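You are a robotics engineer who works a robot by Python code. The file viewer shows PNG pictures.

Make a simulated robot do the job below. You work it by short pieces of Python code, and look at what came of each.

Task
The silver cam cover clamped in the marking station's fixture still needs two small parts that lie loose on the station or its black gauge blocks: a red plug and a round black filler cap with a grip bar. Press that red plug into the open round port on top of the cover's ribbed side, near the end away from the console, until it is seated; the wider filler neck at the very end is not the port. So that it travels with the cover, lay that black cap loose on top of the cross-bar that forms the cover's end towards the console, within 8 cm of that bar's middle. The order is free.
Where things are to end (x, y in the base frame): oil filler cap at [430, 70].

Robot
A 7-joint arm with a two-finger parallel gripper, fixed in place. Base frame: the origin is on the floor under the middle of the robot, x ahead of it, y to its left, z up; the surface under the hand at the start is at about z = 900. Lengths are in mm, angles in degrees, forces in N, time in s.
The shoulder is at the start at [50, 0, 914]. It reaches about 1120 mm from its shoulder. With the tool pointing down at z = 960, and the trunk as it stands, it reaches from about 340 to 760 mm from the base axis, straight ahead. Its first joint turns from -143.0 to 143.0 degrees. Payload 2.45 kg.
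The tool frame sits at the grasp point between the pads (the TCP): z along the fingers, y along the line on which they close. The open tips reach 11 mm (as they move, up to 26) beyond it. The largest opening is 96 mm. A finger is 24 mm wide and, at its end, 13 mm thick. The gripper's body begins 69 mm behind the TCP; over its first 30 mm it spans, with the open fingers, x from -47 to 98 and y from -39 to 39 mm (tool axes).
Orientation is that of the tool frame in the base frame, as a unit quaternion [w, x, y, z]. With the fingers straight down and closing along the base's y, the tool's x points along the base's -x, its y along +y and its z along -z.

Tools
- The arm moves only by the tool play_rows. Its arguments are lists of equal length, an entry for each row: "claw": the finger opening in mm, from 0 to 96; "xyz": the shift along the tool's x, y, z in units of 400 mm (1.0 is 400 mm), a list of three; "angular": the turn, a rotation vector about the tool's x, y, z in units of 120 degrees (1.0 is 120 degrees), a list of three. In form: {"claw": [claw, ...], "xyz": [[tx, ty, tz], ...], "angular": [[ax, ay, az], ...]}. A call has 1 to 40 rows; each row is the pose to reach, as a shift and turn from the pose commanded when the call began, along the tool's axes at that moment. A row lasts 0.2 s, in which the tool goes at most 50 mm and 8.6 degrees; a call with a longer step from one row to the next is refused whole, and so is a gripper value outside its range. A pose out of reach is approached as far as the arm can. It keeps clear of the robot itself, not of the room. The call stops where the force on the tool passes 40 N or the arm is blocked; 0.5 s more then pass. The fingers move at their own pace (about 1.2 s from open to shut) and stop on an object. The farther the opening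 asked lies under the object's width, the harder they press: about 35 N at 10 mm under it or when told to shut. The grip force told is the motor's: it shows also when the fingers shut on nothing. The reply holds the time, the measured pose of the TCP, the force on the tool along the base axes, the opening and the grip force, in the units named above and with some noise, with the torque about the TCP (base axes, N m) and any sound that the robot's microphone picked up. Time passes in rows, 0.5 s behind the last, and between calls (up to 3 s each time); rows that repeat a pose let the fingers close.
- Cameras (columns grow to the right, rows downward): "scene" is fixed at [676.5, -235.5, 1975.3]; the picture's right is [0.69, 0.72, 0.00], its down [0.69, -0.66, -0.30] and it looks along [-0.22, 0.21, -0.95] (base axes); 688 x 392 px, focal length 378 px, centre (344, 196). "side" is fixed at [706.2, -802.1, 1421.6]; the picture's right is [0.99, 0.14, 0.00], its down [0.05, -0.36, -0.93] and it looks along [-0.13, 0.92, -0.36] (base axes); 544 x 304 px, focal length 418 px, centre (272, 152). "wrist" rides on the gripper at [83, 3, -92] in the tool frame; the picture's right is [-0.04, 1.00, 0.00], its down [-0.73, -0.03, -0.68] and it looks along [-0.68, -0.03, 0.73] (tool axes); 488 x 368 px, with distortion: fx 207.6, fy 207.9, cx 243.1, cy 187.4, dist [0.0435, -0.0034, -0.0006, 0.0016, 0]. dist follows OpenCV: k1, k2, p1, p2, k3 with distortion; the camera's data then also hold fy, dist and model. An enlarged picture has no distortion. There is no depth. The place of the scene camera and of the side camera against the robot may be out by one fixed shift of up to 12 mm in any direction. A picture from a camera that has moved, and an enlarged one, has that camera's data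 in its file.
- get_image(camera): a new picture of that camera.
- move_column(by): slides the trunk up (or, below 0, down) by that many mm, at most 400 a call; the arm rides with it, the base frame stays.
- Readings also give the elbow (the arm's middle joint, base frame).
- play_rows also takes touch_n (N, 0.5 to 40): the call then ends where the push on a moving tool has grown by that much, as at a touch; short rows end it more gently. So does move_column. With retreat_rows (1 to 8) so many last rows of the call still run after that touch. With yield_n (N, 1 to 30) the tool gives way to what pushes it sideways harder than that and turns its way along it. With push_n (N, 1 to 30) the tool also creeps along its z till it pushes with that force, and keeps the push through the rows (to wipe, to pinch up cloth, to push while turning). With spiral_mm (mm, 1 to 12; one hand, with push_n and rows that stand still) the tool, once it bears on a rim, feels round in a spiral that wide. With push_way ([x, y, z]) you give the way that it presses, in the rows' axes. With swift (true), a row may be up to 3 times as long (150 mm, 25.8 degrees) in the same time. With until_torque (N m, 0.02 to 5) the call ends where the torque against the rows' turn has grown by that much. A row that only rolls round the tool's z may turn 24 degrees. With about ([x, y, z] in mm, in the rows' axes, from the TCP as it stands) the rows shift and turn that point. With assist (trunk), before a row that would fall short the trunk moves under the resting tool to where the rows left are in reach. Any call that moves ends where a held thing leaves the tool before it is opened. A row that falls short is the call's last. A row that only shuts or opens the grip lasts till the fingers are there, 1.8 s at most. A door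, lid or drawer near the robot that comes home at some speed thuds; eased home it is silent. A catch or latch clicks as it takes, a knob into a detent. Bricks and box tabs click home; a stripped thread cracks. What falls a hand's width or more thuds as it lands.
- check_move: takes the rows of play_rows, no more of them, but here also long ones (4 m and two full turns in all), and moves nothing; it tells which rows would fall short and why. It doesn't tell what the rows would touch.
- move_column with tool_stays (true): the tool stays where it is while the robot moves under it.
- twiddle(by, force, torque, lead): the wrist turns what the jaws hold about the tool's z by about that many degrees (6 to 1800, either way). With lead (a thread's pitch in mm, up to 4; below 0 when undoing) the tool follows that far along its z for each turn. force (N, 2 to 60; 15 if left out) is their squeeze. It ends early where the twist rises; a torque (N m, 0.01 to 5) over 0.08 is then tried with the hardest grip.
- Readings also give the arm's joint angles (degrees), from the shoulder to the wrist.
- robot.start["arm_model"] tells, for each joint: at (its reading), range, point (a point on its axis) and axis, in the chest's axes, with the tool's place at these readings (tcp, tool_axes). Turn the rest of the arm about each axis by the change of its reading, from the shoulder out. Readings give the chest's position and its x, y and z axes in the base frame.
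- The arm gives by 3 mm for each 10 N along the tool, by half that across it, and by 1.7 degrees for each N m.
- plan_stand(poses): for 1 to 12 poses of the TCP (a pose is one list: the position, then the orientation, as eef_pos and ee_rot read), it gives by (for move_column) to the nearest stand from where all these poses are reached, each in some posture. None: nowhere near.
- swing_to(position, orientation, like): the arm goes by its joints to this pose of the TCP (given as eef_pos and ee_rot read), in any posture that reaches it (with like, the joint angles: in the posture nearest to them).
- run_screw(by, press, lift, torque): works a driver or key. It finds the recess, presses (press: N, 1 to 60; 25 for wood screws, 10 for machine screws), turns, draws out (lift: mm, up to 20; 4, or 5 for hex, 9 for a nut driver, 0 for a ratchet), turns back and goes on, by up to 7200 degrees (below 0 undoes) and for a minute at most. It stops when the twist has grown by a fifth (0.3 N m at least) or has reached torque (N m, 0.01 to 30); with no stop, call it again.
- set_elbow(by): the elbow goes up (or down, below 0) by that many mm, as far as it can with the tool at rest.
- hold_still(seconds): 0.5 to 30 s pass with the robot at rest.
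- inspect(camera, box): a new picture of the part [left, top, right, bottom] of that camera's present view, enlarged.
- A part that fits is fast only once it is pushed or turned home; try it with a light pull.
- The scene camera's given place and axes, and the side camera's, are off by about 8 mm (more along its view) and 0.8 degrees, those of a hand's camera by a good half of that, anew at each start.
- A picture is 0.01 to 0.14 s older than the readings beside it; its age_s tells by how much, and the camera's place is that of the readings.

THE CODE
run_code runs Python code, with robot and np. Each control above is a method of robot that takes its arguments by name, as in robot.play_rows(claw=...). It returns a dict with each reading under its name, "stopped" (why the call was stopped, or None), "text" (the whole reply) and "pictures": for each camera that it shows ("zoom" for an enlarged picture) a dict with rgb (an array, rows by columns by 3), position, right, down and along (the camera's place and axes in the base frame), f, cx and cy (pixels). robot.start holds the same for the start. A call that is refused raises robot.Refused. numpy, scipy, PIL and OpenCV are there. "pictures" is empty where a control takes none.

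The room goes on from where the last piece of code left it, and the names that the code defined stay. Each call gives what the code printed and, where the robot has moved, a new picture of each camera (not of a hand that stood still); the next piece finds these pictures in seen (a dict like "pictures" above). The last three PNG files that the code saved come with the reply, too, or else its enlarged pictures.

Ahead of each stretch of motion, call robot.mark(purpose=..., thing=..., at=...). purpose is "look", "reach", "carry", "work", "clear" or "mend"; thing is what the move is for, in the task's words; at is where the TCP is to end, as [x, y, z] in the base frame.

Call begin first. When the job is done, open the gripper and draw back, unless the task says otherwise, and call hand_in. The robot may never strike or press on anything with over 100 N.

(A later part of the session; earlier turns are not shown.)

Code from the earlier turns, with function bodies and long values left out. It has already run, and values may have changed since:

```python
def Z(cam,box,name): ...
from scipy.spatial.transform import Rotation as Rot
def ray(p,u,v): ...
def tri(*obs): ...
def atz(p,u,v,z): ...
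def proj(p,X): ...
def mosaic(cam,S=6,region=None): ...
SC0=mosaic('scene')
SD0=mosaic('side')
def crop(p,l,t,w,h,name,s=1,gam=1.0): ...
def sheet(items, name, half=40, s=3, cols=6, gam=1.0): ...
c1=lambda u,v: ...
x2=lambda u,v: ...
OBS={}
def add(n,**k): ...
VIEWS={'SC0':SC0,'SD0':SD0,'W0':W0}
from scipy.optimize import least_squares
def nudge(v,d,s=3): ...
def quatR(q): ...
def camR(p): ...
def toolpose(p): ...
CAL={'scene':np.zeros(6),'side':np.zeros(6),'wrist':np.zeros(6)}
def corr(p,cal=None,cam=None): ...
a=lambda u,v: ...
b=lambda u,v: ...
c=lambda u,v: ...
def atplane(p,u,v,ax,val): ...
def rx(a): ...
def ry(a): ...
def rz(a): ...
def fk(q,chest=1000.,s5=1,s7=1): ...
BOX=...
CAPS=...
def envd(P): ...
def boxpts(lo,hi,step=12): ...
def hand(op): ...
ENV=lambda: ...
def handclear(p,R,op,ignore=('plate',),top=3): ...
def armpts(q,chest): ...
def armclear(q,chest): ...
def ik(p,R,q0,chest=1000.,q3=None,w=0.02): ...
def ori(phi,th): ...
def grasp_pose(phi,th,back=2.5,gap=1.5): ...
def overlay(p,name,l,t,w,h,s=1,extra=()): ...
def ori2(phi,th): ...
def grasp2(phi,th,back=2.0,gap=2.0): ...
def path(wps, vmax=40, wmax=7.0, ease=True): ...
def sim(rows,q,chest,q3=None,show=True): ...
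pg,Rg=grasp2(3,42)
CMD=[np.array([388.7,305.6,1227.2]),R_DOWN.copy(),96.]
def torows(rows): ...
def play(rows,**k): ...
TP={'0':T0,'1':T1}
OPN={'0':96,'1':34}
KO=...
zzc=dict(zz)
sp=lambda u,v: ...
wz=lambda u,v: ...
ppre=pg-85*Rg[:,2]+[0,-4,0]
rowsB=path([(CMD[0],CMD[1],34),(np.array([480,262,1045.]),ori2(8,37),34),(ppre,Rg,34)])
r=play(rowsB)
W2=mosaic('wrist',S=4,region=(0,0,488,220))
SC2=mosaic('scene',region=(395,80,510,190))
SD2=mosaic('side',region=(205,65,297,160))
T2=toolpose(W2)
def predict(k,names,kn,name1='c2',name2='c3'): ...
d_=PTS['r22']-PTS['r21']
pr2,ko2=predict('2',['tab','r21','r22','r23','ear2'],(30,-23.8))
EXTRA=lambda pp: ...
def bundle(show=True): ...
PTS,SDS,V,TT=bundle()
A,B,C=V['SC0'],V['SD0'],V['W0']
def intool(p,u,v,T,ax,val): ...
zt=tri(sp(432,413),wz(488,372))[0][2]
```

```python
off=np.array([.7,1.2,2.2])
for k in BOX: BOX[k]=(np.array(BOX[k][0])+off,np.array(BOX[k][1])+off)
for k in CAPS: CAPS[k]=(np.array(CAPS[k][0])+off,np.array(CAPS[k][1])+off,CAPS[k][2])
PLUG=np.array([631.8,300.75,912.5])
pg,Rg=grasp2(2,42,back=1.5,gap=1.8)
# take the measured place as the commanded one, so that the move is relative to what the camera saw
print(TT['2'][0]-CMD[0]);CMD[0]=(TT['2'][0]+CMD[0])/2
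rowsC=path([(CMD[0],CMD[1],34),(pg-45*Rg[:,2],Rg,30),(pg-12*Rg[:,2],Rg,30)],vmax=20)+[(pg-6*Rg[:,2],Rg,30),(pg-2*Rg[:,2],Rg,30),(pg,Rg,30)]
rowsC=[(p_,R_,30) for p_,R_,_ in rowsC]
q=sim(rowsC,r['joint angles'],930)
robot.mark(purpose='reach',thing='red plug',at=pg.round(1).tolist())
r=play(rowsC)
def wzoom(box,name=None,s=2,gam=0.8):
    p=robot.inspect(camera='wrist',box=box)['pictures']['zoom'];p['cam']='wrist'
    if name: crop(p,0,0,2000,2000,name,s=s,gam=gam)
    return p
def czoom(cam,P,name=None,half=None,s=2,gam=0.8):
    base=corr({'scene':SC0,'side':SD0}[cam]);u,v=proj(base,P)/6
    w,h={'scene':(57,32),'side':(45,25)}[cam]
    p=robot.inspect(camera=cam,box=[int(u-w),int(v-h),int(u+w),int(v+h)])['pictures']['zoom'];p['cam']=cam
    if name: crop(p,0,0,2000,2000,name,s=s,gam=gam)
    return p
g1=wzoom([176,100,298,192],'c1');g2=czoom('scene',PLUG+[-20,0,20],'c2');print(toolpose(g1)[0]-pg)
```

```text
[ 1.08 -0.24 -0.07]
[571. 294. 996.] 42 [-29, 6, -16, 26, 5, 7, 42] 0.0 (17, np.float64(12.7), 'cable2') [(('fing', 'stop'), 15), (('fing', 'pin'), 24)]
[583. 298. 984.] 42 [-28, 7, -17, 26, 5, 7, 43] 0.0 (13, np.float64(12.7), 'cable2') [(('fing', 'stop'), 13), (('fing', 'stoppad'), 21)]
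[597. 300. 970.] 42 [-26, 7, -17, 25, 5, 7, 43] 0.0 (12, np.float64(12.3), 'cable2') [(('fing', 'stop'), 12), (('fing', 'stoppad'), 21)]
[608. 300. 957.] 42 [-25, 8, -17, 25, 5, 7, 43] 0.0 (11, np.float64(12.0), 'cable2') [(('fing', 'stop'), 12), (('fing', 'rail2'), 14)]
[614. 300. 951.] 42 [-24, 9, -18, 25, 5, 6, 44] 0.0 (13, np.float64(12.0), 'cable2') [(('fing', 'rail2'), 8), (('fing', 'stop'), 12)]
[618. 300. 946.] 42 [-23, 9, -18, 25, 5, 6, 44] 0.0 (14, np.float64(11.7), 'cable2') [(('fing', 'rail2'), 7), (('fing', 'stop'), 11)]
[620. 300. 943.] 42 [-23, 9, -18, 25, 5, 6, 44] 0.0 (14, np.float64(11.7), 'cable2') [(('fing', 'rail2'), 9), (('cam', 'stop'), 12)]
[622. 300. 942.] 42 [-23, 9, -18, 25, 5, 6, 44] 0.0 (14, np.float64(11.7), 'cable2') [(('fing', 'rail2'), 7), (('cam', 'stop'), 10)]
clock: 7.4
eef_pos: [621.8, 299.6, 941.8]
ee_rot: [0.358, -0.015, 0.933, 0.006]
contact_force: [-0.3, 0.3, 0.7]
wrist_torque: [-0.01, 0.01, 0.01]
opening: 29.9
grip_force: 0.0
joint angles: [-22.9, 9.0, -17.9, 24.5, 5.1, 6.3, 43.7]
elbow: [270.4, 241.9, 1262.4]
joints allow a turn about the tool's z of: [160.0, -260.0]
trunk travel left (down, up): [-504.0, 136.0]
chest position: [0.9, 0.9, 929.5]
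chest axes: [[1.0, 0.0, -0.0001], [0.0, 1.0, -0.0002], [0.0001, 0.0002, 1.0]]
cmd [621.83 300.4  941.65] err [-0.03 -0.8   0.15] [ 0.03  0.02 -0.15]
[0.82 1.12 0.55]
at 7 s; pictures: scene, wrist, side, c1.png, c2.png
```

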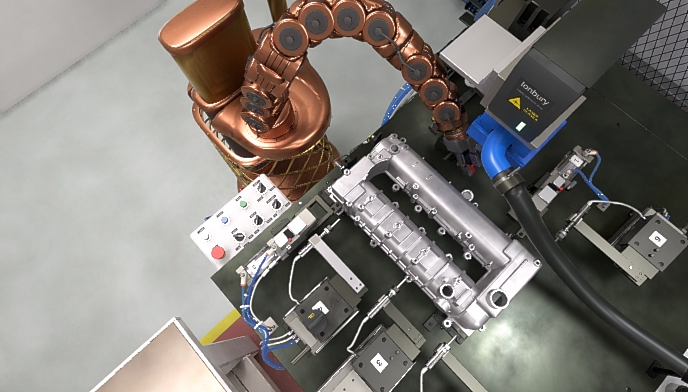

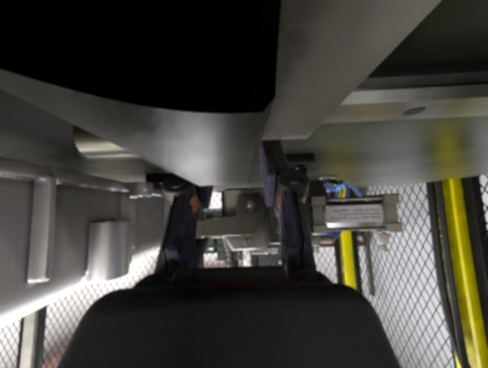

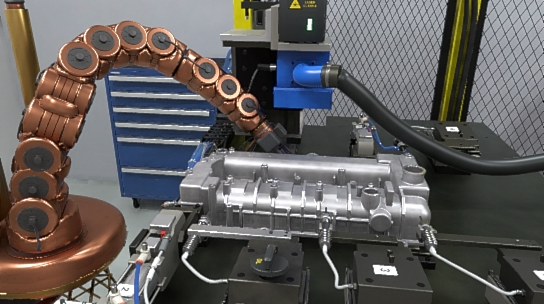

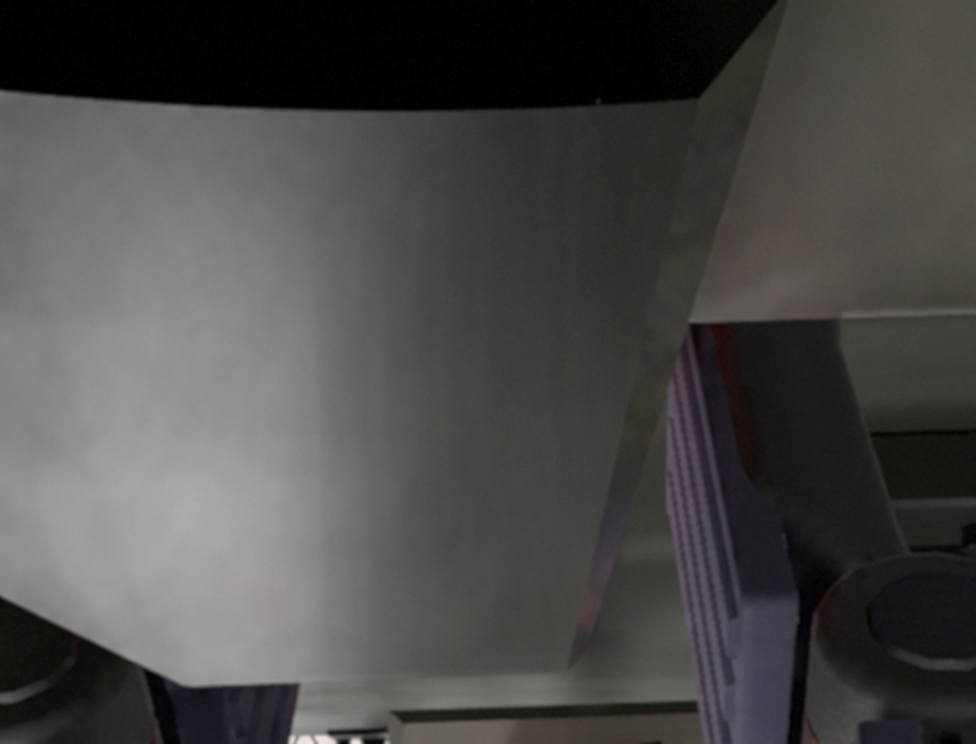

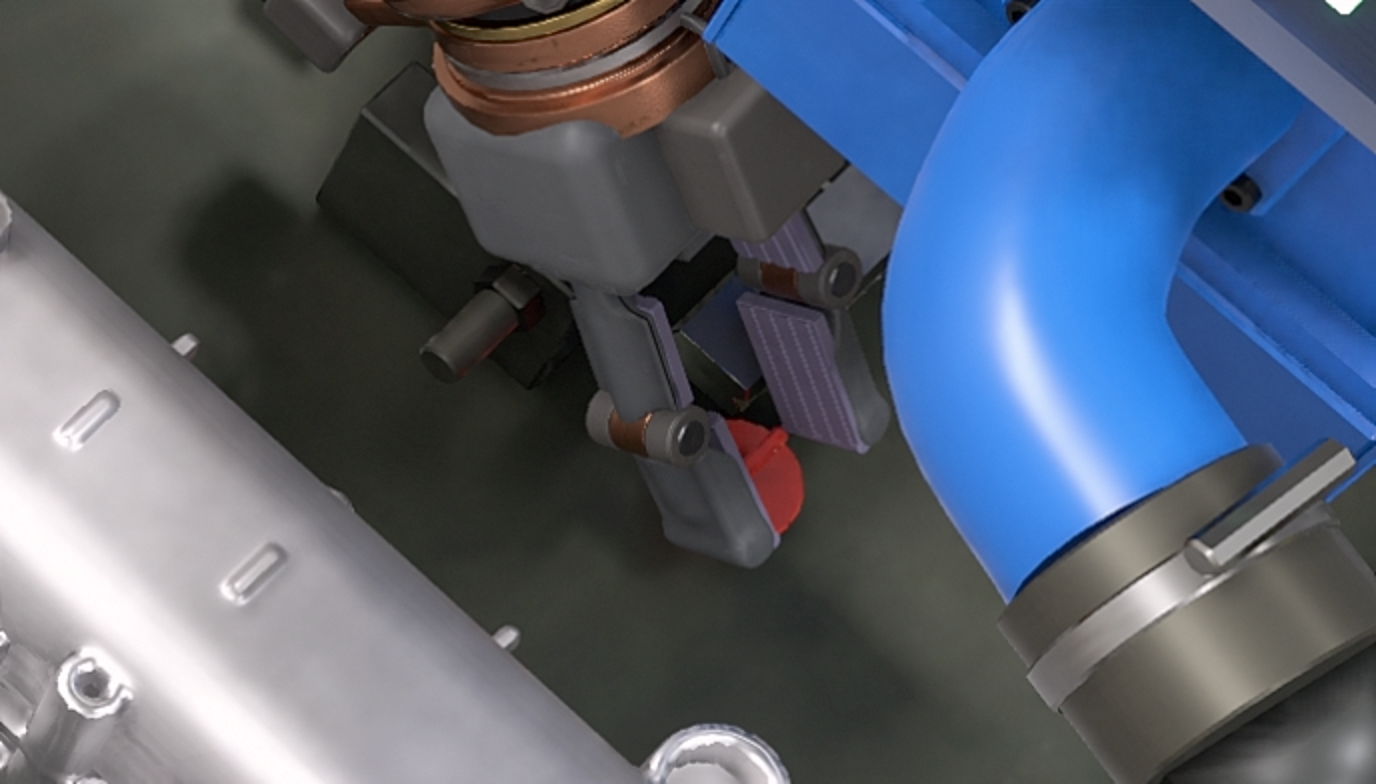

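```python
G=corr(g2);t_,R_=toolpose(g1)
for P_ in([-13.4,-28,-21.3],[-13.4,28,-21.3],[12,15,25.5],[-12,15,25.5]): print(P_,2*proj(G,t_+R_@np.array(P_)))
print('tab end',2*proj(G,[631.7,309.8,930.8]))
robot.mark(purpose='reach',thing='red plug',at=pg.round(1).tolist())
r=play([(CMD[0],CMD[1],0)])
g2=czoom('scene',PLUG+[-20,0,20],'c2')
```

```text
[-13.4, -28, -21.3] [690.31 437.36]
[-13.4, 28, -21.3] [841.43 279.34]
[12, 15, 25.5] [779.02 429.93]
[-12, 15, 25.5] [857.38 453.87]
tab end [784.6  429.27]
clock: 8.4
eef_pos: [621.7, 299.7, 941.9]
ee_rot: [0.358, -0.015, 0.933, 0.006]
contact_force: [0.1, -0.7, -0.5]
mean force: [-0.14, 0.07, -0.09]
wrist_torque: [-0.02, 0.0, 0.0]
opening: 17.7
grip_force: 34.5
joint angles: [-22.9, 9.0, -17.9, 24.5, 5.1, 6.3, 43.7]
elbow: [270.4, 241.9, 1262.4]
joints allow a turn about the tool's z of: [160.0, -260.0]
trunk travel left (down, up): [-504.0, 136.0]
chest position: [0.8, 0.9, 929.6]
chest axes: [[1.0, 0.0, 0.0], [0.0, 1.0, -0.0002], [0.0, 0.0002, 1.0]]
cmd [621.83 300.4  941.65] err [-0.13 -0.7   0.25] [ 0.03  0.02 -0.15]
at 8 s; pictures: scene, wrist, side, c2.png
```

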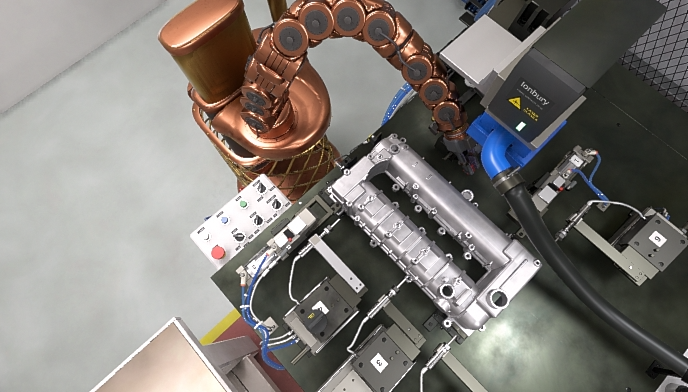

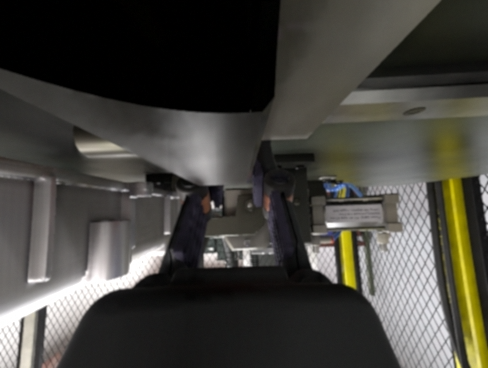

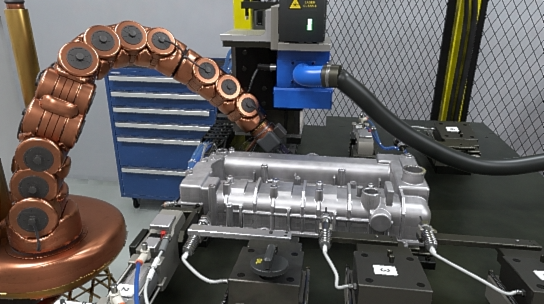

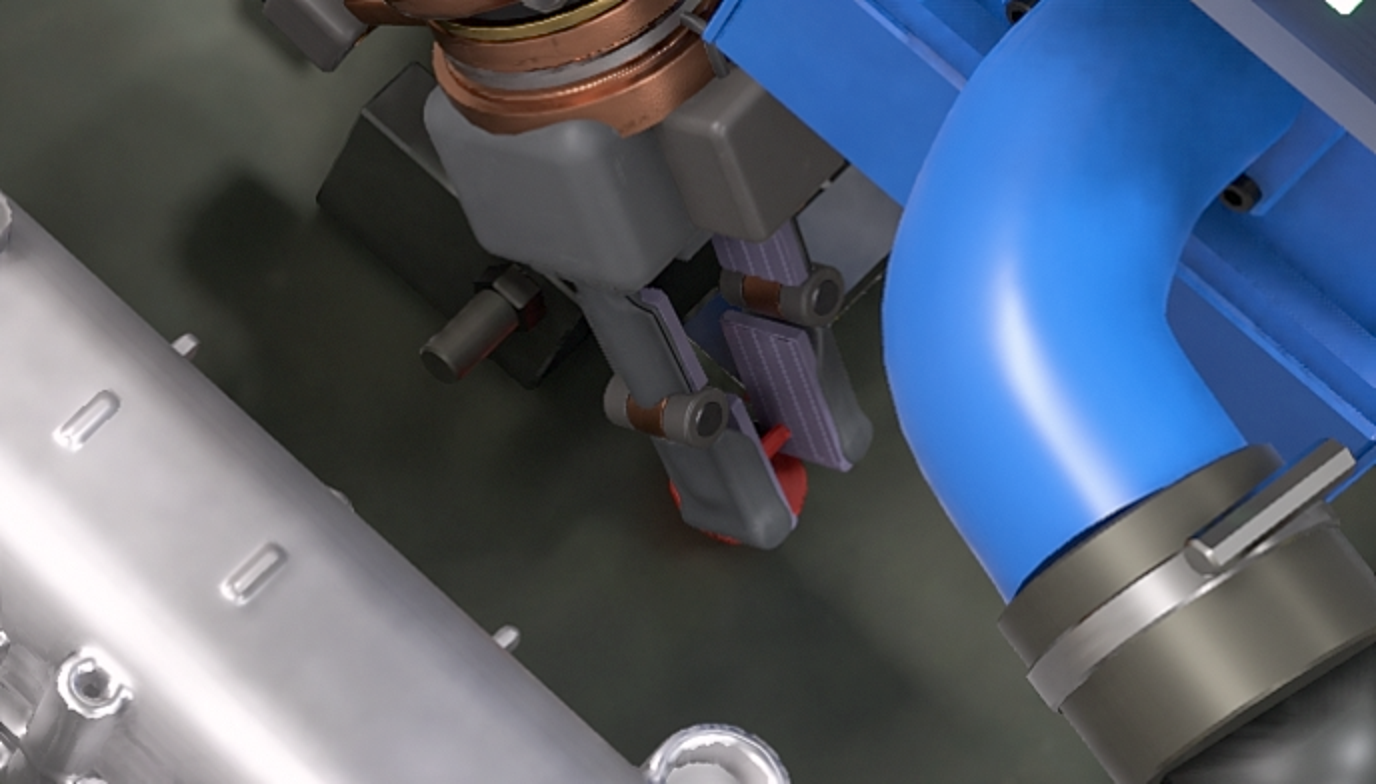

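```python
Tg=toolpose(g1);plug_t=Tg[1].T@(PLUG+[0.3,0.7,0]-Tg[0]);plug_ax=Tg[1].T@np.array([0,0,1.]);print(plug_t,plug_ax)
_hand=hand;HELD=[None]
def hand(op):
    H,r_,nm=_hand(op if HELD[0] is None else HELD[0][1])
    if HELD[0] is None: return H,r_,nm
    P=HELD[0][0];return np.vstack([H,P]),np.r_[r_,np.zeros(len(P))],nm+['held']*len(P)
an=np.linspace(0,2*np.pi,16,endpoint=False)
ring=lambda r_,z:np.c_[r_*np.cos(an),r_*np.sin(an),np.full(16,z)]
HELD[0]=(np.vstack([ring(16.5,0),ring(16.5,-2),ring(12.5,-12.5)])@Tg[1]+plug_t,18)
PORT=PTS['port'].copy()
Rp=ori2(0,42);pport=PORT+[0,0,2]-Rp@plug_t
print('seated TCP',pport)
wps=[(CMD[0],CMD[1],0),(np.array([612,293,968.]),ori2(3,42),0),(np.array([590,270,1015.]),ori2(8,43),0),(np.array([578,205,1085.]),ori2(10,43),0),(np.array([640,90,1125.]),ori2(6,42),0),(pport+[-25,18,52],Rp,0),(pport+[0,0,26],Rp,0)]
rowsD=path(wps,vmax=36)
rowsDf=path(wps,vmax=14,ease=False)
q=sim(rowsDf[:20],r['joint angles'],930);print();q=sim(rowsD,r['joint angles'],930)
u,v=proj(A,PORT).astype(int);crop(SC0,u-70,v-70,140,140,'c1',s=7);print(u-70,v-70)
u,v=proj(B,PORT).astype(int);crop(SD0,u-100,v-70,260,160,'c2',s=5);print(u-100,v-70)
```

```text
[12.79 -0.46 28.43] [-0.67  0.   -0.74]
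seated TCP [ 797.19  -32.6  1069.01]
[617. 297. 954.] 42 [-24, 8, -17, 25, 5, 6, 43] 0.0 (13, np.float64(12.0), 'cable2') [(('held', 'rail2'), 9), (('fing', 'stop'), 14)]
[613. 294. 966.] 42 [-24, 8, -16, 25, 4, 6, 41] 0.0 (13, np.float64(12.0), 'cable2') [(('held', 'rail2'), 16), (('fing', 'stop'), 18)]
[607. 289. 978.] 42 [-25, 7, -15, 25, 3, 6, 39] 0.0 (16, np.float64(12.0), 'cable1') [(('box', 'hood'), 20), (('held', 'stop'), 21)]
[601. 284. 989.] 42 [-26, 7, -14, 26, 2, 6, 37] 0.0 (21, np.float64(12.3), 'cable1') [(('box', 'hood'), 15), (('held', 'stop'), 16)]
[ 596.  279. 1001.] 43 [-27, 6, -12, 26, 1, 6, 35] 0.0 (21, np.float64(10.7), 'shelf') [(('held', 'stop'), 15), (('box', 'hood'), 15)]
[ 591.  272. 1012.] 43 [-27, 5, -11, 27, 0, 6, 33] 0.0 (16, np.float64(11.0), 'shelf') [(('box', 'hood'), 11), (('held', 'stop'), 21)]
[ 588.  265. 1023.] 43 [-27, 5, -10, 27, -1, 6, 32] 0.0 (13, np.float64(11.0), 'shelf') [(('box', 'hood'), 5), (('held', 'stop'), 32)]
[ 586.  257. 1034.] 43 [-26, 4, -9, 27, -2, 6, 30] 0.0 (11, np.float64(11.3), 'shelf') [(('box', 'hood'), 6), (('cam', 'coverEnd'), 37)]
[ 583.  249. 1045.] 43 [-26, 4, -8, 27, -3, 7, 29] 0.0 (10, np.float64(11.3), 'shelf') [(('box', 'hood'), 10), (('cam', 'coverEnd'), 30)]
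[ 582.  240. 1055.] 43 [-26, 3, -7, 27, -4, 7, 28] 0.0 (12, np.float64(11.7), 'shelf') [(('box', 'hood'), 14), (('cam', 'coverEnd'), 28)]
[ 580.  231. 1065.] 43 [-25, 3, -7, 27, -5, 7, 26] 0.0 (14, np.float64(11.7), 'shelf') [(('fing', 'hood'), 22), (('cam', 'coverEnd'), 32)]
[ 579.  221. 1074.] 43 [-24, 2, -6, 27, -6, 8, 25] 0.0 (19, np.float64(11.7), 'shelf') [(('fing', 'hood'), 21), (('held', 'tube'), 32)]
[ 578.  210. 1082.] 43 [-24, 2, -5, 27, -7, 8, 24] 0.0 (26, np.float64(12.0), 'shelf') [(('fing', 'hood'), 27), (('held', 'coverTop'), 29)]
[ 578.  198. 1089.] 43 [-23, 2, -4, 27, -8, 8, 22] 0.0 (35, np.float64(12.0), 'shelf') [(('held', 'coverTop'), 26), (('held', 'tube'), 29)]
[ 581.  186. 1095.] 43 [-22, 1, -3, 27, -9, 9, 21] 0.0 (44, np.float64(12.0), 'shelf') [(('held', 'coverTop'), 28), (('held', 'tube'), 30)]
[ 585.  174. 1101.] 43 [-20, 1, -2, 27, -10, 9, 20] 0.0 (54, np.float64(12.0), 'shelf') [(('held', 'coverTop'), 33), (('held', 'tube'), 33)]
[ 591.  163. 1106.] 43 [-19, 1, -1, 26, -10, 9, 19] 0.0 (64, np.float64(12.3), 'shelf') [(('held', 'coverRib'), 32), (('held', 'tube'), 38)]
[ 597.  151. 1111.] 43 [-18, 2, -1, 26, -11, 10, 18] 0.0 (73, np.float64(12.3), 'shelf') [(('held', 'coverRib'), 28), (('held', 'tube'), 42)]
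[ 603.  140. 1115.] 42 [-17, 2, 0, 26, -12, 10, 17] 0.0 (82, np.float64(12.3), 'shelf') [(('held', 'coverRib'), 29), (('held', 'tube'), 46)]
[ 611.  129. 1118.] 42 [-16, 2, 1, 25, -12, 11, 16] 0.0 (90, np.float64(12.7), 'laser') [(('held', 'coverRib'), 32), (('held', 'coverTop'), 51)]

[617. 297. 956.] 42 [-24, 8, -17, 25, 5, 6, 42] 0.0 (13, np.float64(12.0), 'cable2') [(('held', 'rail2'), 11), (('fing', 'stop'), 15)]
[606. 288. 981.] 42 [-25, 7, -15, 26, 3, 6, 39] 0.0 (17, np.float64(12.0), 'cable1') [(('box', 'hood'), 18), (('held', 'stop'), 19)]
[ 592.  274. 1009.] 43 [-27, 5, -12, 27, 0, 6, 34] 0.0 (18, np.float64(11.0), 'shelf') [(('box', 'hood'), 12), (('held', 'stop'), 19)]
[ 585.  255. 1037.] 43 [-26, 4, -9, 27, -3, 6, 30] 0.0 (10, np.float64(11.3), 'shelf') [(('box', 'hood'), 7), (('cam', 'coverEnd'), 35)]
[ 580.  233. 1062.] 43 [-25, 3, -7, 27, -5, 7, 27] 0.0 (13, np.float64(11.7), 'shelf') [(('box', 'hood'), 20), (('cam', 'coverEnd'), 30)]
[ 578.  207. 1084.] 43 [-23, 2, -5, 27, -7, 8, 23] 0.0 (28, np.float64(12.0), 'shelf') [(('held', 'coverTop'), 28), (('fing', 'hood'), 30)]
[ 584.  177. 1100.] 43 [-21, 1, -2, 27, -9, 9, 20] 0.0 (51, np.float64(12.0), 'shelf') [(('held', 'coverTop'), 32), (('held', 'tube'), 32)]
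[ 598.  149. 1112.] 43 [-18, 2, -1, 26, -11, 10, 18] 0.0 (75, np.float64(12.3), 'shelf') [(('held', 'coverRib'), 28), (('held', 'tube'), 43)]
[ 616.  121. 1121.] 42 [-15, 2, 1, 25, -13, 11, 15] 0.0 (91, np.float64(12.7), 'laser') [(('held', 'coverRib'), 34), (('held', 'coverTop'), 53)]
[ 637.   94. 1125.] 42 [-13, 3, 3, 24, -14, 12, 13] 0.0 (101, np.float64(12.7), 'laser') [(('held', 'coverRib'), 38), (('held', 'coverTop'), 57)]
[ 660.   69. 1125.] 42 [-12, 4, 4, 23, -16, 12, 12] 0.0 (108, np.float64(12.7), 'el2') [(('held', 'coverRib'), 38), (('held', 'coverTop'), 57)]
[ 686.   47. 1125.] 42 [-11, 5, 5, 21, -16, 13, 10] 0.0 (110, np.float64(12.7), 'el2') [(('held', 'coverRib'), 38), (('held', 'coverTop'), 57)]
[ 713.   26. 1124.] 42 [-10, 7, 6, 19, -17, 13, 9] 0.0 (110, np.float64(12.7), 'el4') [(('held', 'coverRib'), 38), (('held', 'coverTop'), 57)]
[ 742.    7. 1123.] 42 [-10, 8, 7, 17, -17, 14, 7] 0.0 (112, np.float64(12.7), 'el4') [(('held', 'coverRib'), 36), (('held', 'coverTop'), 55)]
[ 770.  -13. 1121.] 42 [-11, 10, 8, 15, -17, 16, 4] 0.0 (120, np.float64(12.7), 'el4') [(('held', 'coverRib'), 35), (('held', 'coverTop'), 54)]
[ 789.  -27. 1107.] 42 [-11, 11, 10, 14, -16, 16, 1] 0.0 (126, np.float64(12.7), 'hose') [(('held', 'coverRib'), 20), (('held', 'coverTop'), 39)]
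[ 797.  -33. 1095.] 42 [-11, 12, 10, 14, -16, 15, 0] 0.0 (124, np.float64(12.7), 'coverRib') [(('held', 'coverRib'), 9), (('held', 'coverTop'), 28)]
2617 1673
2126 1076
at 8 s; pictures: c1.png, c2.png
```

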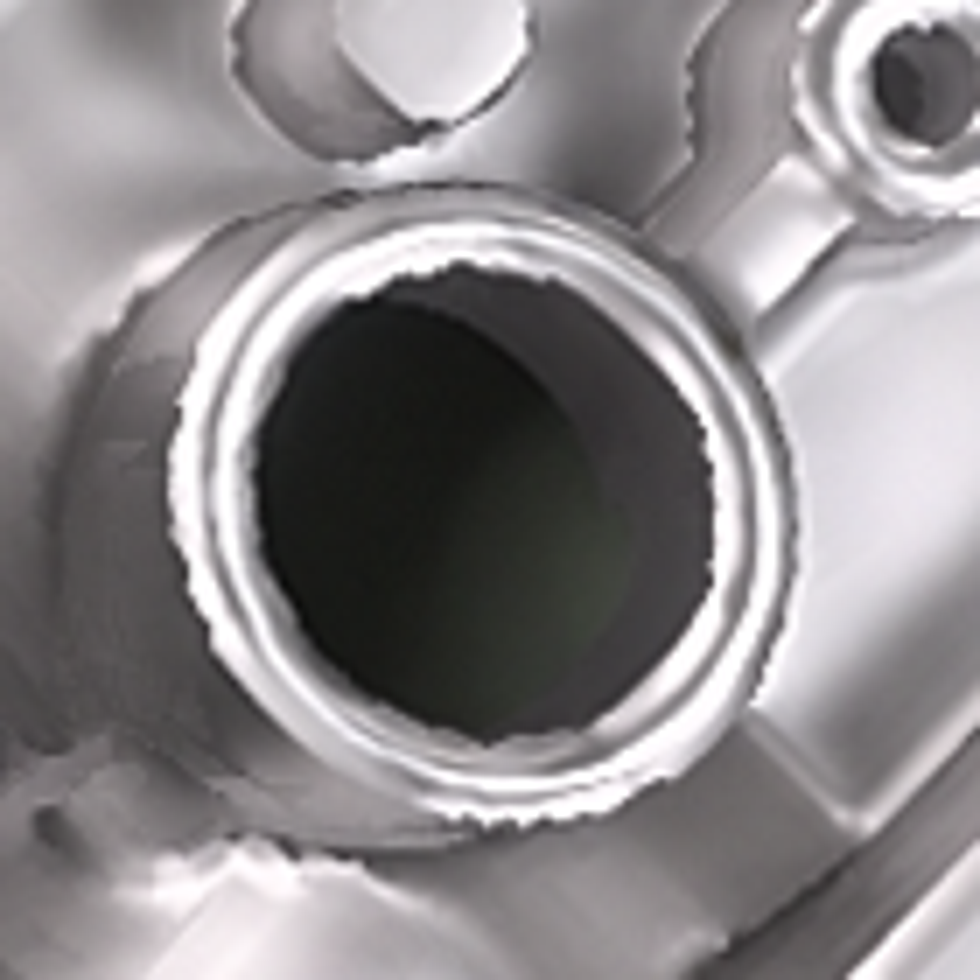

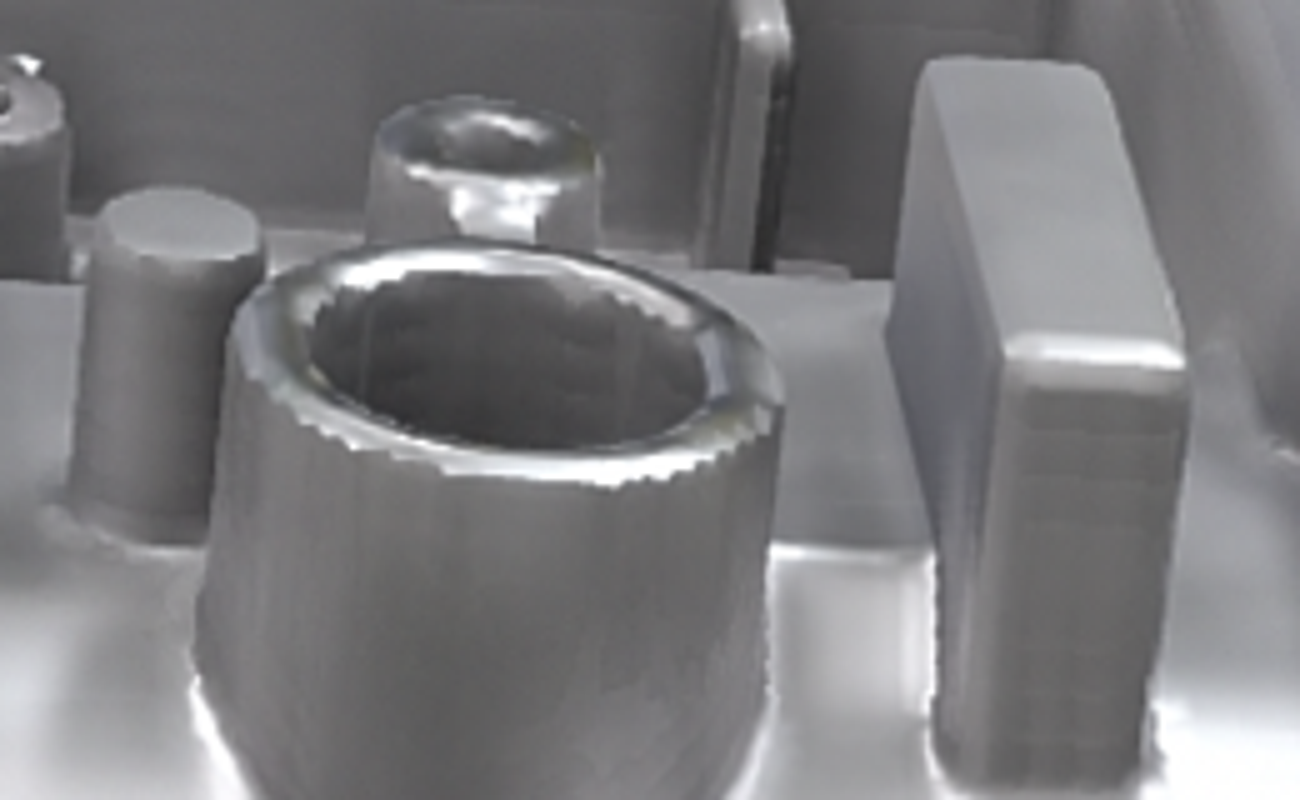

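```python
add('port',SC0=(2617+490/7,1673+505/7),SD0=(2126+508/5,1076+356/5))
PORT=tri(*[(V[v],*uv) for v,uv in OBS['port'].items()]);print(PORT);PORT=PORT[0]
print('inner dia',np.linalg.norm(atz(B,2126+308/5,1076+348/5,PORT[2])-atz(B,2126+706/5,1076+370/5,PORT[2])))
pport=PORT+[0,0,2]-Rp@plug_t
def mk(x):
    return [(CMD[0],CMD[1],0),(x[0:3],ori2(3,42),0),(x[3:6],ori2(x[9],x[10]),0),(x[6:9],ori2(x[11],x[12]),0),(np.array([650,80,1118.]),ori2(5,42),0),(pport+[-25,18,48],Rp,0),(pport+[0,0,26],Rp,0)]
x0=np.array([614,285,966,596,250,1010,588,200,1072,5,44,7,44.])
qs=np.array(r['joint angles'])
def jstep(q,p,R,ch):
    for _ in range(2):
        pp,RR,_,_=fk(q,ch);e=np.r_[p-pp,300*Rot.from_matrix(R@RR.T).as_rotvec()];J=np.zeros((6,7))
        for i in range(7):
            d=np.zeros(7);d[i]=.01;p2,R2,_,_=fk(q+d,ch);W_=R2@RR.T;J[:,i]=np.r_[p2-pp,300*np.array([W_[2,1],W_[0,2],W_[1,0]])]/.01
        q=q+np.linalg.pinv(J)@e
    return q
def cst(x):
    rows=path(mk(x)[:5],vmax=12,ease=False);idx=np.linspace(0,len(rows)-1,24);q=qs;o=[]
    Pp=np.array([r_[0] for r_ in rows])
    for s_ in idx:
        p=np.array([np.interp(s_,np.arange(len(rows)),Pp[:,k]) for k in range(3)]);R=rows[int(round(s_))][1]
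        q=jstep(q,p,R,930);H,r_,_=hand(18);D=(envd(H@R.T+p)-r_[:,None]).min(0)[1:]
        pts,rr=armpts(q,930);Da=(envd(pts)-rr[:,None]).min(0)
        o+=[np.linalg.norm(np.maximum(26-D,0)),np.linalg.norm(np.maximum(24-Da,0))]
    return np.r_[o,0.1*(x-x0)[:9],0.5*(x-x0)[9:]]
s=least_squares(cst,x0,diff_step=1e-3,max_nfev=12);print(s.x)
wps=mk(s.x);rowsD=path(wps,vmax=34)
q=sim(path(wps,vmax=14,ease=False)[:18],r['joint angles'],930)
print(len(rowsD),robot.check_move(**torows(rowsD))['text'])
```

```text
(array([ 807.2 ,  -33.1 , 1037.42]), [0.5, 0.4, 0.7])
inner dia 25.86312016562487
[ 616.24  279.93  965.05  583.17  252.3  1013.69  576.75  207.33 1081.97
   -0.38   53.18    5.47   46.47]
[620. 291. 952.] 42 [-23, 9, -17, 25, 4, 6, 42] 0.0 (19, np.float64(11.7), 'cable2') [(('cam', 'stop'), 13), (('fing', 'rail2'), 13)]
[617. 282. 962.] 42 [-24, 8, -15, 25, 3, 6, 40] 0.0 (19, np.float64(12.7), 'hood') [(('fing', 'stop'), 19), (('fing', 'rail2'), 24)]
[612. 275. 973.] 43 [-24, 7, -15, 26, 3, 6, 40] 0.0 (23, np.float64(12.7), 'hood') [(('fing', 'stop'), 22), (('box', 'hood'), 25)]
[604. 269. 983.] 45 [-25, 6, -17, 27, 4, 5, 42] 0.0 (35, np.float64(12.3), 'cable1') [(('fing', 'ears'), 24), (('held', 'stop'), 24)]
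[596. 264. 992.] 49 [-26, 6, -19, 28, 6, 4, 44] 0.0 (43, np.float64(12.3), 'cable2') [(('held', 'stop'), 22), (('fing', 'ears'), 24)]
[ 588.  259. 1002.] 52 [-27, 5, -21, 29, 8, 3, 47] 0.0 (48, np.float64(12.7), 'coverEnd') [(('held', 'ears'), 25), (('held', 'stop'), 26)]
[ 583.  252. 1014.] 53 [-28, 4, -22, 29, 8, 3, 47] 0.0 (50, np.float64(12.7), 'coverEnd') [(('held', 'ears'), 27), (('fing', 'cover'), 28)]
[ 581.  246. 1026.] 53 [-28, 4, -20, 29, 7, 3, 45] 0.0 (55, np.float64(11.3), 'shelf') [(('box', 'hood'), 25), (('fing', 'cover'), 26)]
[ 580.  239. 1038.] 52 [-27, 3, -18, 29, 5, 3, 42] 0.0 (44, np.float64(11.3), 'shelf') [(('box', 'hood'), 25), (('fing', 'cover'), 27)]
[ 579.  233. 1050.] 50 [-26, 3, -16, 29, 2, 4, 39] 0.0 (34, np.float64(11.7), 'shelf') [(('held', 'cover'), 27), (('box', 'hood'), 27)]
[ 578.  225. 1062.] 49 [-25, 2, -13, 29, 0, 5, 36] 0.0 (26, np.float64(11.7), 'shelf') [(('cam', 'coverEnd'), 22), (('fing', 'hood'), 27)]
[ 577.  217. 1073.] 48 [-25, 2, -11, 28, -2, 6, 32] 0.0 (23, np.float64(11.7), 'shelf') [(('fing', 'hood'), 24), (('cam', 'coverEnd'), 28)]
[ 577.  207. 1082.] 46 [-24, 2, -9, 28, -4, 7, 30] 0.0 (25, np.float64(12.0), 'shelf') [(('held', 'coverTop'), 27), (('held', 'tube'), 29)]
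[ 579.  195. 1089.] 46 [-22, 1, -8, 28, -5, 7, 28] 0.0 (31, np.float64(12.0), 'shelf') [(('held', 'coverTop'), 24), (('held', 'tube'), 28)]
[ 582.  182. 1094.] 45 [-21, 1, -6, 27, -6, 8, 26] 0.0 (39, np.float64(12.0), 'shelf') [(('held', 'coverTop'), 27), (('held', 'tube'), 28)]
[ 588.  170. 1099.] 44 [-20, 1, -5, 27, -8, 8, 25] 0.0 (49, np.float64(12.0), 'shelf') [(('held', 'tube'), 31), (('held', 'coverTop'), 32)]
[ 594.  159. 1103.] 44 [-19, 2, -4, 27, -9, 9, 23] 0.0 (60, np.float64(12.0), 'shelf') [(('held', 'coverRib'), 27), (('held', 'tube'), 35)]
[ 601.  147. 1107.] 43 [-17, 2, -3, 26, -10, 9, 22] 0.0 (70, np.float64(12.0), 'shelf') [(('held', 'coverRib'), 22), (('held', 'tube'), 38)]
18 every row is in reach
at 8 s; pictures: scene, wrist, side
```

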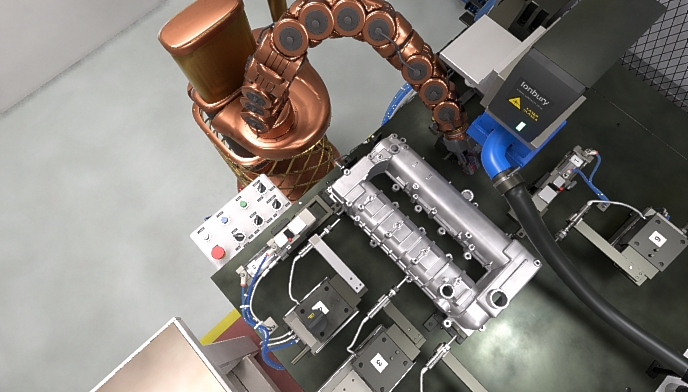

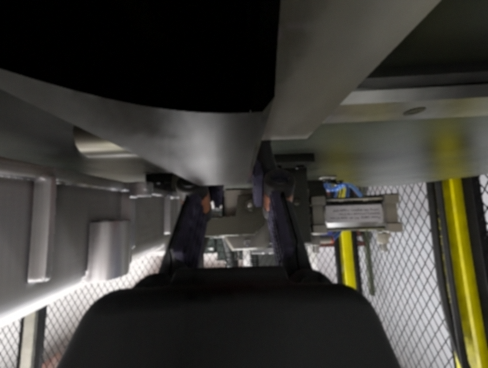

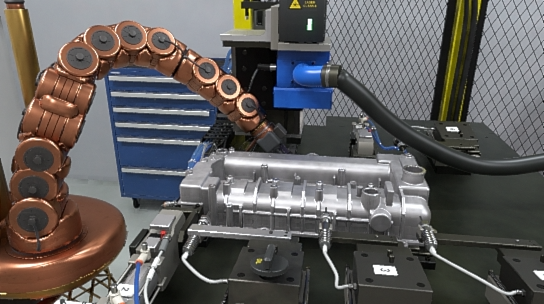

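```python
def retime(wps,speeds,wmax=7.0):
    # speeds: step lengths (mm) at even shares of the way
    D=path(wps,vmax=1.0,wmax=wmax/max(speeds),ease=False);n=len(D);pos=[0.]
    k=0
    while pos[-1]<n:
        v=np.interp(pos[-1]/n,np.linspace(0,1,len(speeds)),speeds);v=min(v,[8,16,26,36][k] if k<4 else 99,max(6,0.55*(n-pos[-1])+4));pos.append(pos[-1]+v);k+=1
    idx=np.clip(np.round(np.array(pos[1:])*n/pos[-1]).astype(int)-1,0,n-1);return [D[i] for i in idx]
x=s.x.copy();x[9:]=[3,50,5,47];wps=mk(x);wps.insert(1,(CMD[0]+[-.5,-2,7],CMD[1],0))
rowsD=retime(wps,[20,24,40,42,36])
q=sim(rowsD,r['joint angles'],930)
robot.mark(purpose='carry',thing='red plug',at=pport.round(1).tolist())
assert min(handclear(p_,R_,0)[0][1] for p_,R_,_ in rowsD[1:-2])>=12
r=play(rowsD)
g1=wzoom([196,100,278,162],'c1');g2=czoom('scene',PORT+[0,0,20],'c2');g3=czoom('side',PORT+[0,0,30],'c3');print(toolpose(g1)[0]-CMD[0])
```

```text
[621. 298. 949.] 42 [-23, 9, -18, 25, 5, 6, 43] 0.0 (13, np.float64(11.7), 'cable2') [(('held', 'rail2'), 8), (('cam', 'stop'), 11)]
[618. 286. 960.] 42 [-24, 8, -16, 25, 4, 6, 41] 0.0 (19, np.float64(12.7), 'hood') [(('fing', 'stop'), 18), (('fing', 'rail2'), 20)]
[612. 274. 973.] 43 [-24, 7, -15, 26, 3, 6, 40] 0.0 (23, np.float64(12.7), 'hood') [(('fing', 'stop'), 22), (('box', 'hood'), 25)]
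[599. 265. 989.] 46 [-26, 6, -16, 28, 4, 4, 41] 0.0 (40, np.float64(12.3), 'cable1') [(('held', 'stop'), 21), (('fing', 'ears'), 23)]
[ 587.  258. 1004.] 49 [-27, 5, -17, 29, 5, 3, 42] 0.0 (48, np.float64(12.7), 'coverEnd') [(('held', 'ears'), 25), (('held', 'stop'), 25)]
[ 582.  247. 1023.] 50 [-27, 4, -17, 29, 4, 3, 40] 0.0 (46, np.float64(11.3), 'shelf') [(('box', 'hood'), 21), (('fing', 'cover'), 27)]
[ 579.  236. 1043.] 49 [-26, 3, -14, 29, 1, 4, 37] 0.0 (34, np.float64(11.3), 'shelf') [(('box', 'hood'), 24), (('held', 'cover'), 27)]
[ 578.  224. 1064.] 48 [-25, 2, -12, 29, -1, 5, 34] 0.0 (24, np.float64(11.7), 'shelf') [(('cam', 'coverEnd'), 23), (('fing', 'hood'), 26)]
[ 577.  205. 1083.] 47 [-24, 2, -9, 28, -4, 6, 30] 0.0 (25, np.float64(12.0), 'shelf') [(('held', 'coverTop'), 26), (('held', 'tube'), 28)]
[ 584.  179. 1096.] 46 [-21, 1, -7, 28, -6, 8, 27] 0.0 (41, np.float64(12.0), 'shelf') [(('held', 'coverTop'), 28), (('held', 'tube'), 29)]
[ 598.  151. 1106.] 44 [-18, 2, -4, 27, -9, 9, 23] 0.0 (66, np.float64(12.0), 'shelf') [(('held', 'coverRib'), 23), (('held', 'tube'), 37)]
[ 619.  120. 1113.] 43 [-15, 2, -1, 25, -12, 10, 18] 0.0 (91, np.float64(12.7), 'laser') [(('held', 'coverRib'), 27), (('held', 'coverTop'), 46)]
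[ 643.   88. 1118.] 42 [-13, 3, 2, 24, -14, 11, 14] 0.0 (104, np.float64(12.7), 'laser') [(('held', 'coverRib'), 31), (('held', 'coverTop'), 50)]
[ 671.   59. 1118.] 42 [-11, 4, 4, 22, -16, 12, 11] 0.0 (108, np.float64(12.7), 'el2') [(('held', 'coverRib'), 32), (('held', 'coverTop'), 51)]
[ 703.   33. 1118.] 42 [-10, 6, 6, 20, -17, 13, 9] 0.0 (111, np.float64(12.7), 'el4') [(('held', 'coverRib'), 31), (('held', 'coverTop'), 50)]
[ 737.   10. 1118.] 42 [-10, 8, 7, 18, -17, 14, 7] 0.0 (111, np.float64(12.7), 'el4') [(('held', 'coverRib'), 31), (('held', 'coverTop'), 50)]
[ 769.  -12. 1117.] 42 [-11, 10, 8, 15, -17, 15, 4] 0.0 (119, np.float64(12.7), 'el4') [(('held', 'coverRib'), 31), (('held', 'coverTop'), 50)]
[ 788.  -26. 1107.] 42 [-11, 11, 9, 14, -16, 16, 1] 0.0 (125, np.float64(12.7), 'hose') [(('held', 'coverRib'), 20), (('held', 'coverTop'), 39)]
[ 794.  -30. 1099.] 42 [-11, 12, 10, 14, -16, 15, 0] 0.0 (127, np.float64(12.7), 'hose') [(('held', 'coverRib'), 13), (('held', 'coverTop'), 32)]
[ 798.  -33. 1095.] 42 [-11, 12, 10, 14, -16, 15, 0] 0.0 (124, np.float64(12.7), 'coverRib') [(('held', 'coverRib'), 9), (('held', 'coverTop'), 28)]
clock: 13.2
eef_pos: [798.0, -32.8, 1096.3]
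ee_rot: [0.358, -0.002, 0.934, 0.001]
contact_force: [-0.1, 1.1, 0.2]
wrist_torque: [0.01, -0.02, 0.01]
opening: 17.7
grip_force: 35.1
joint angles: [-10.6, 11.8, 9.7, 13.5, -15.0, 15.6, -1.0]
elbow: [399.6, -34.2, 1316.5]
joints allow a turn about the tool's z of: [180.0, -170.0]
trunk travel left (down, up): [-504.0, 136.0]
chest position: [0.8, 0.8, 929.6]
chest axes: [[1.0, 0.0, 0.0], [0.0, 1.0, -0.0001], [0.0, 0.0001, 1.0]]
cmd [ 797.68  -32.64 1095.1 ] err [ 0.32 -0.16  1.2 ] [0.02 0.06 0.25]
[-0.27 -0.27  1.63]
at 13 s; pictures: scene, wrist, side, c1.png, c2.png, c3.png
```

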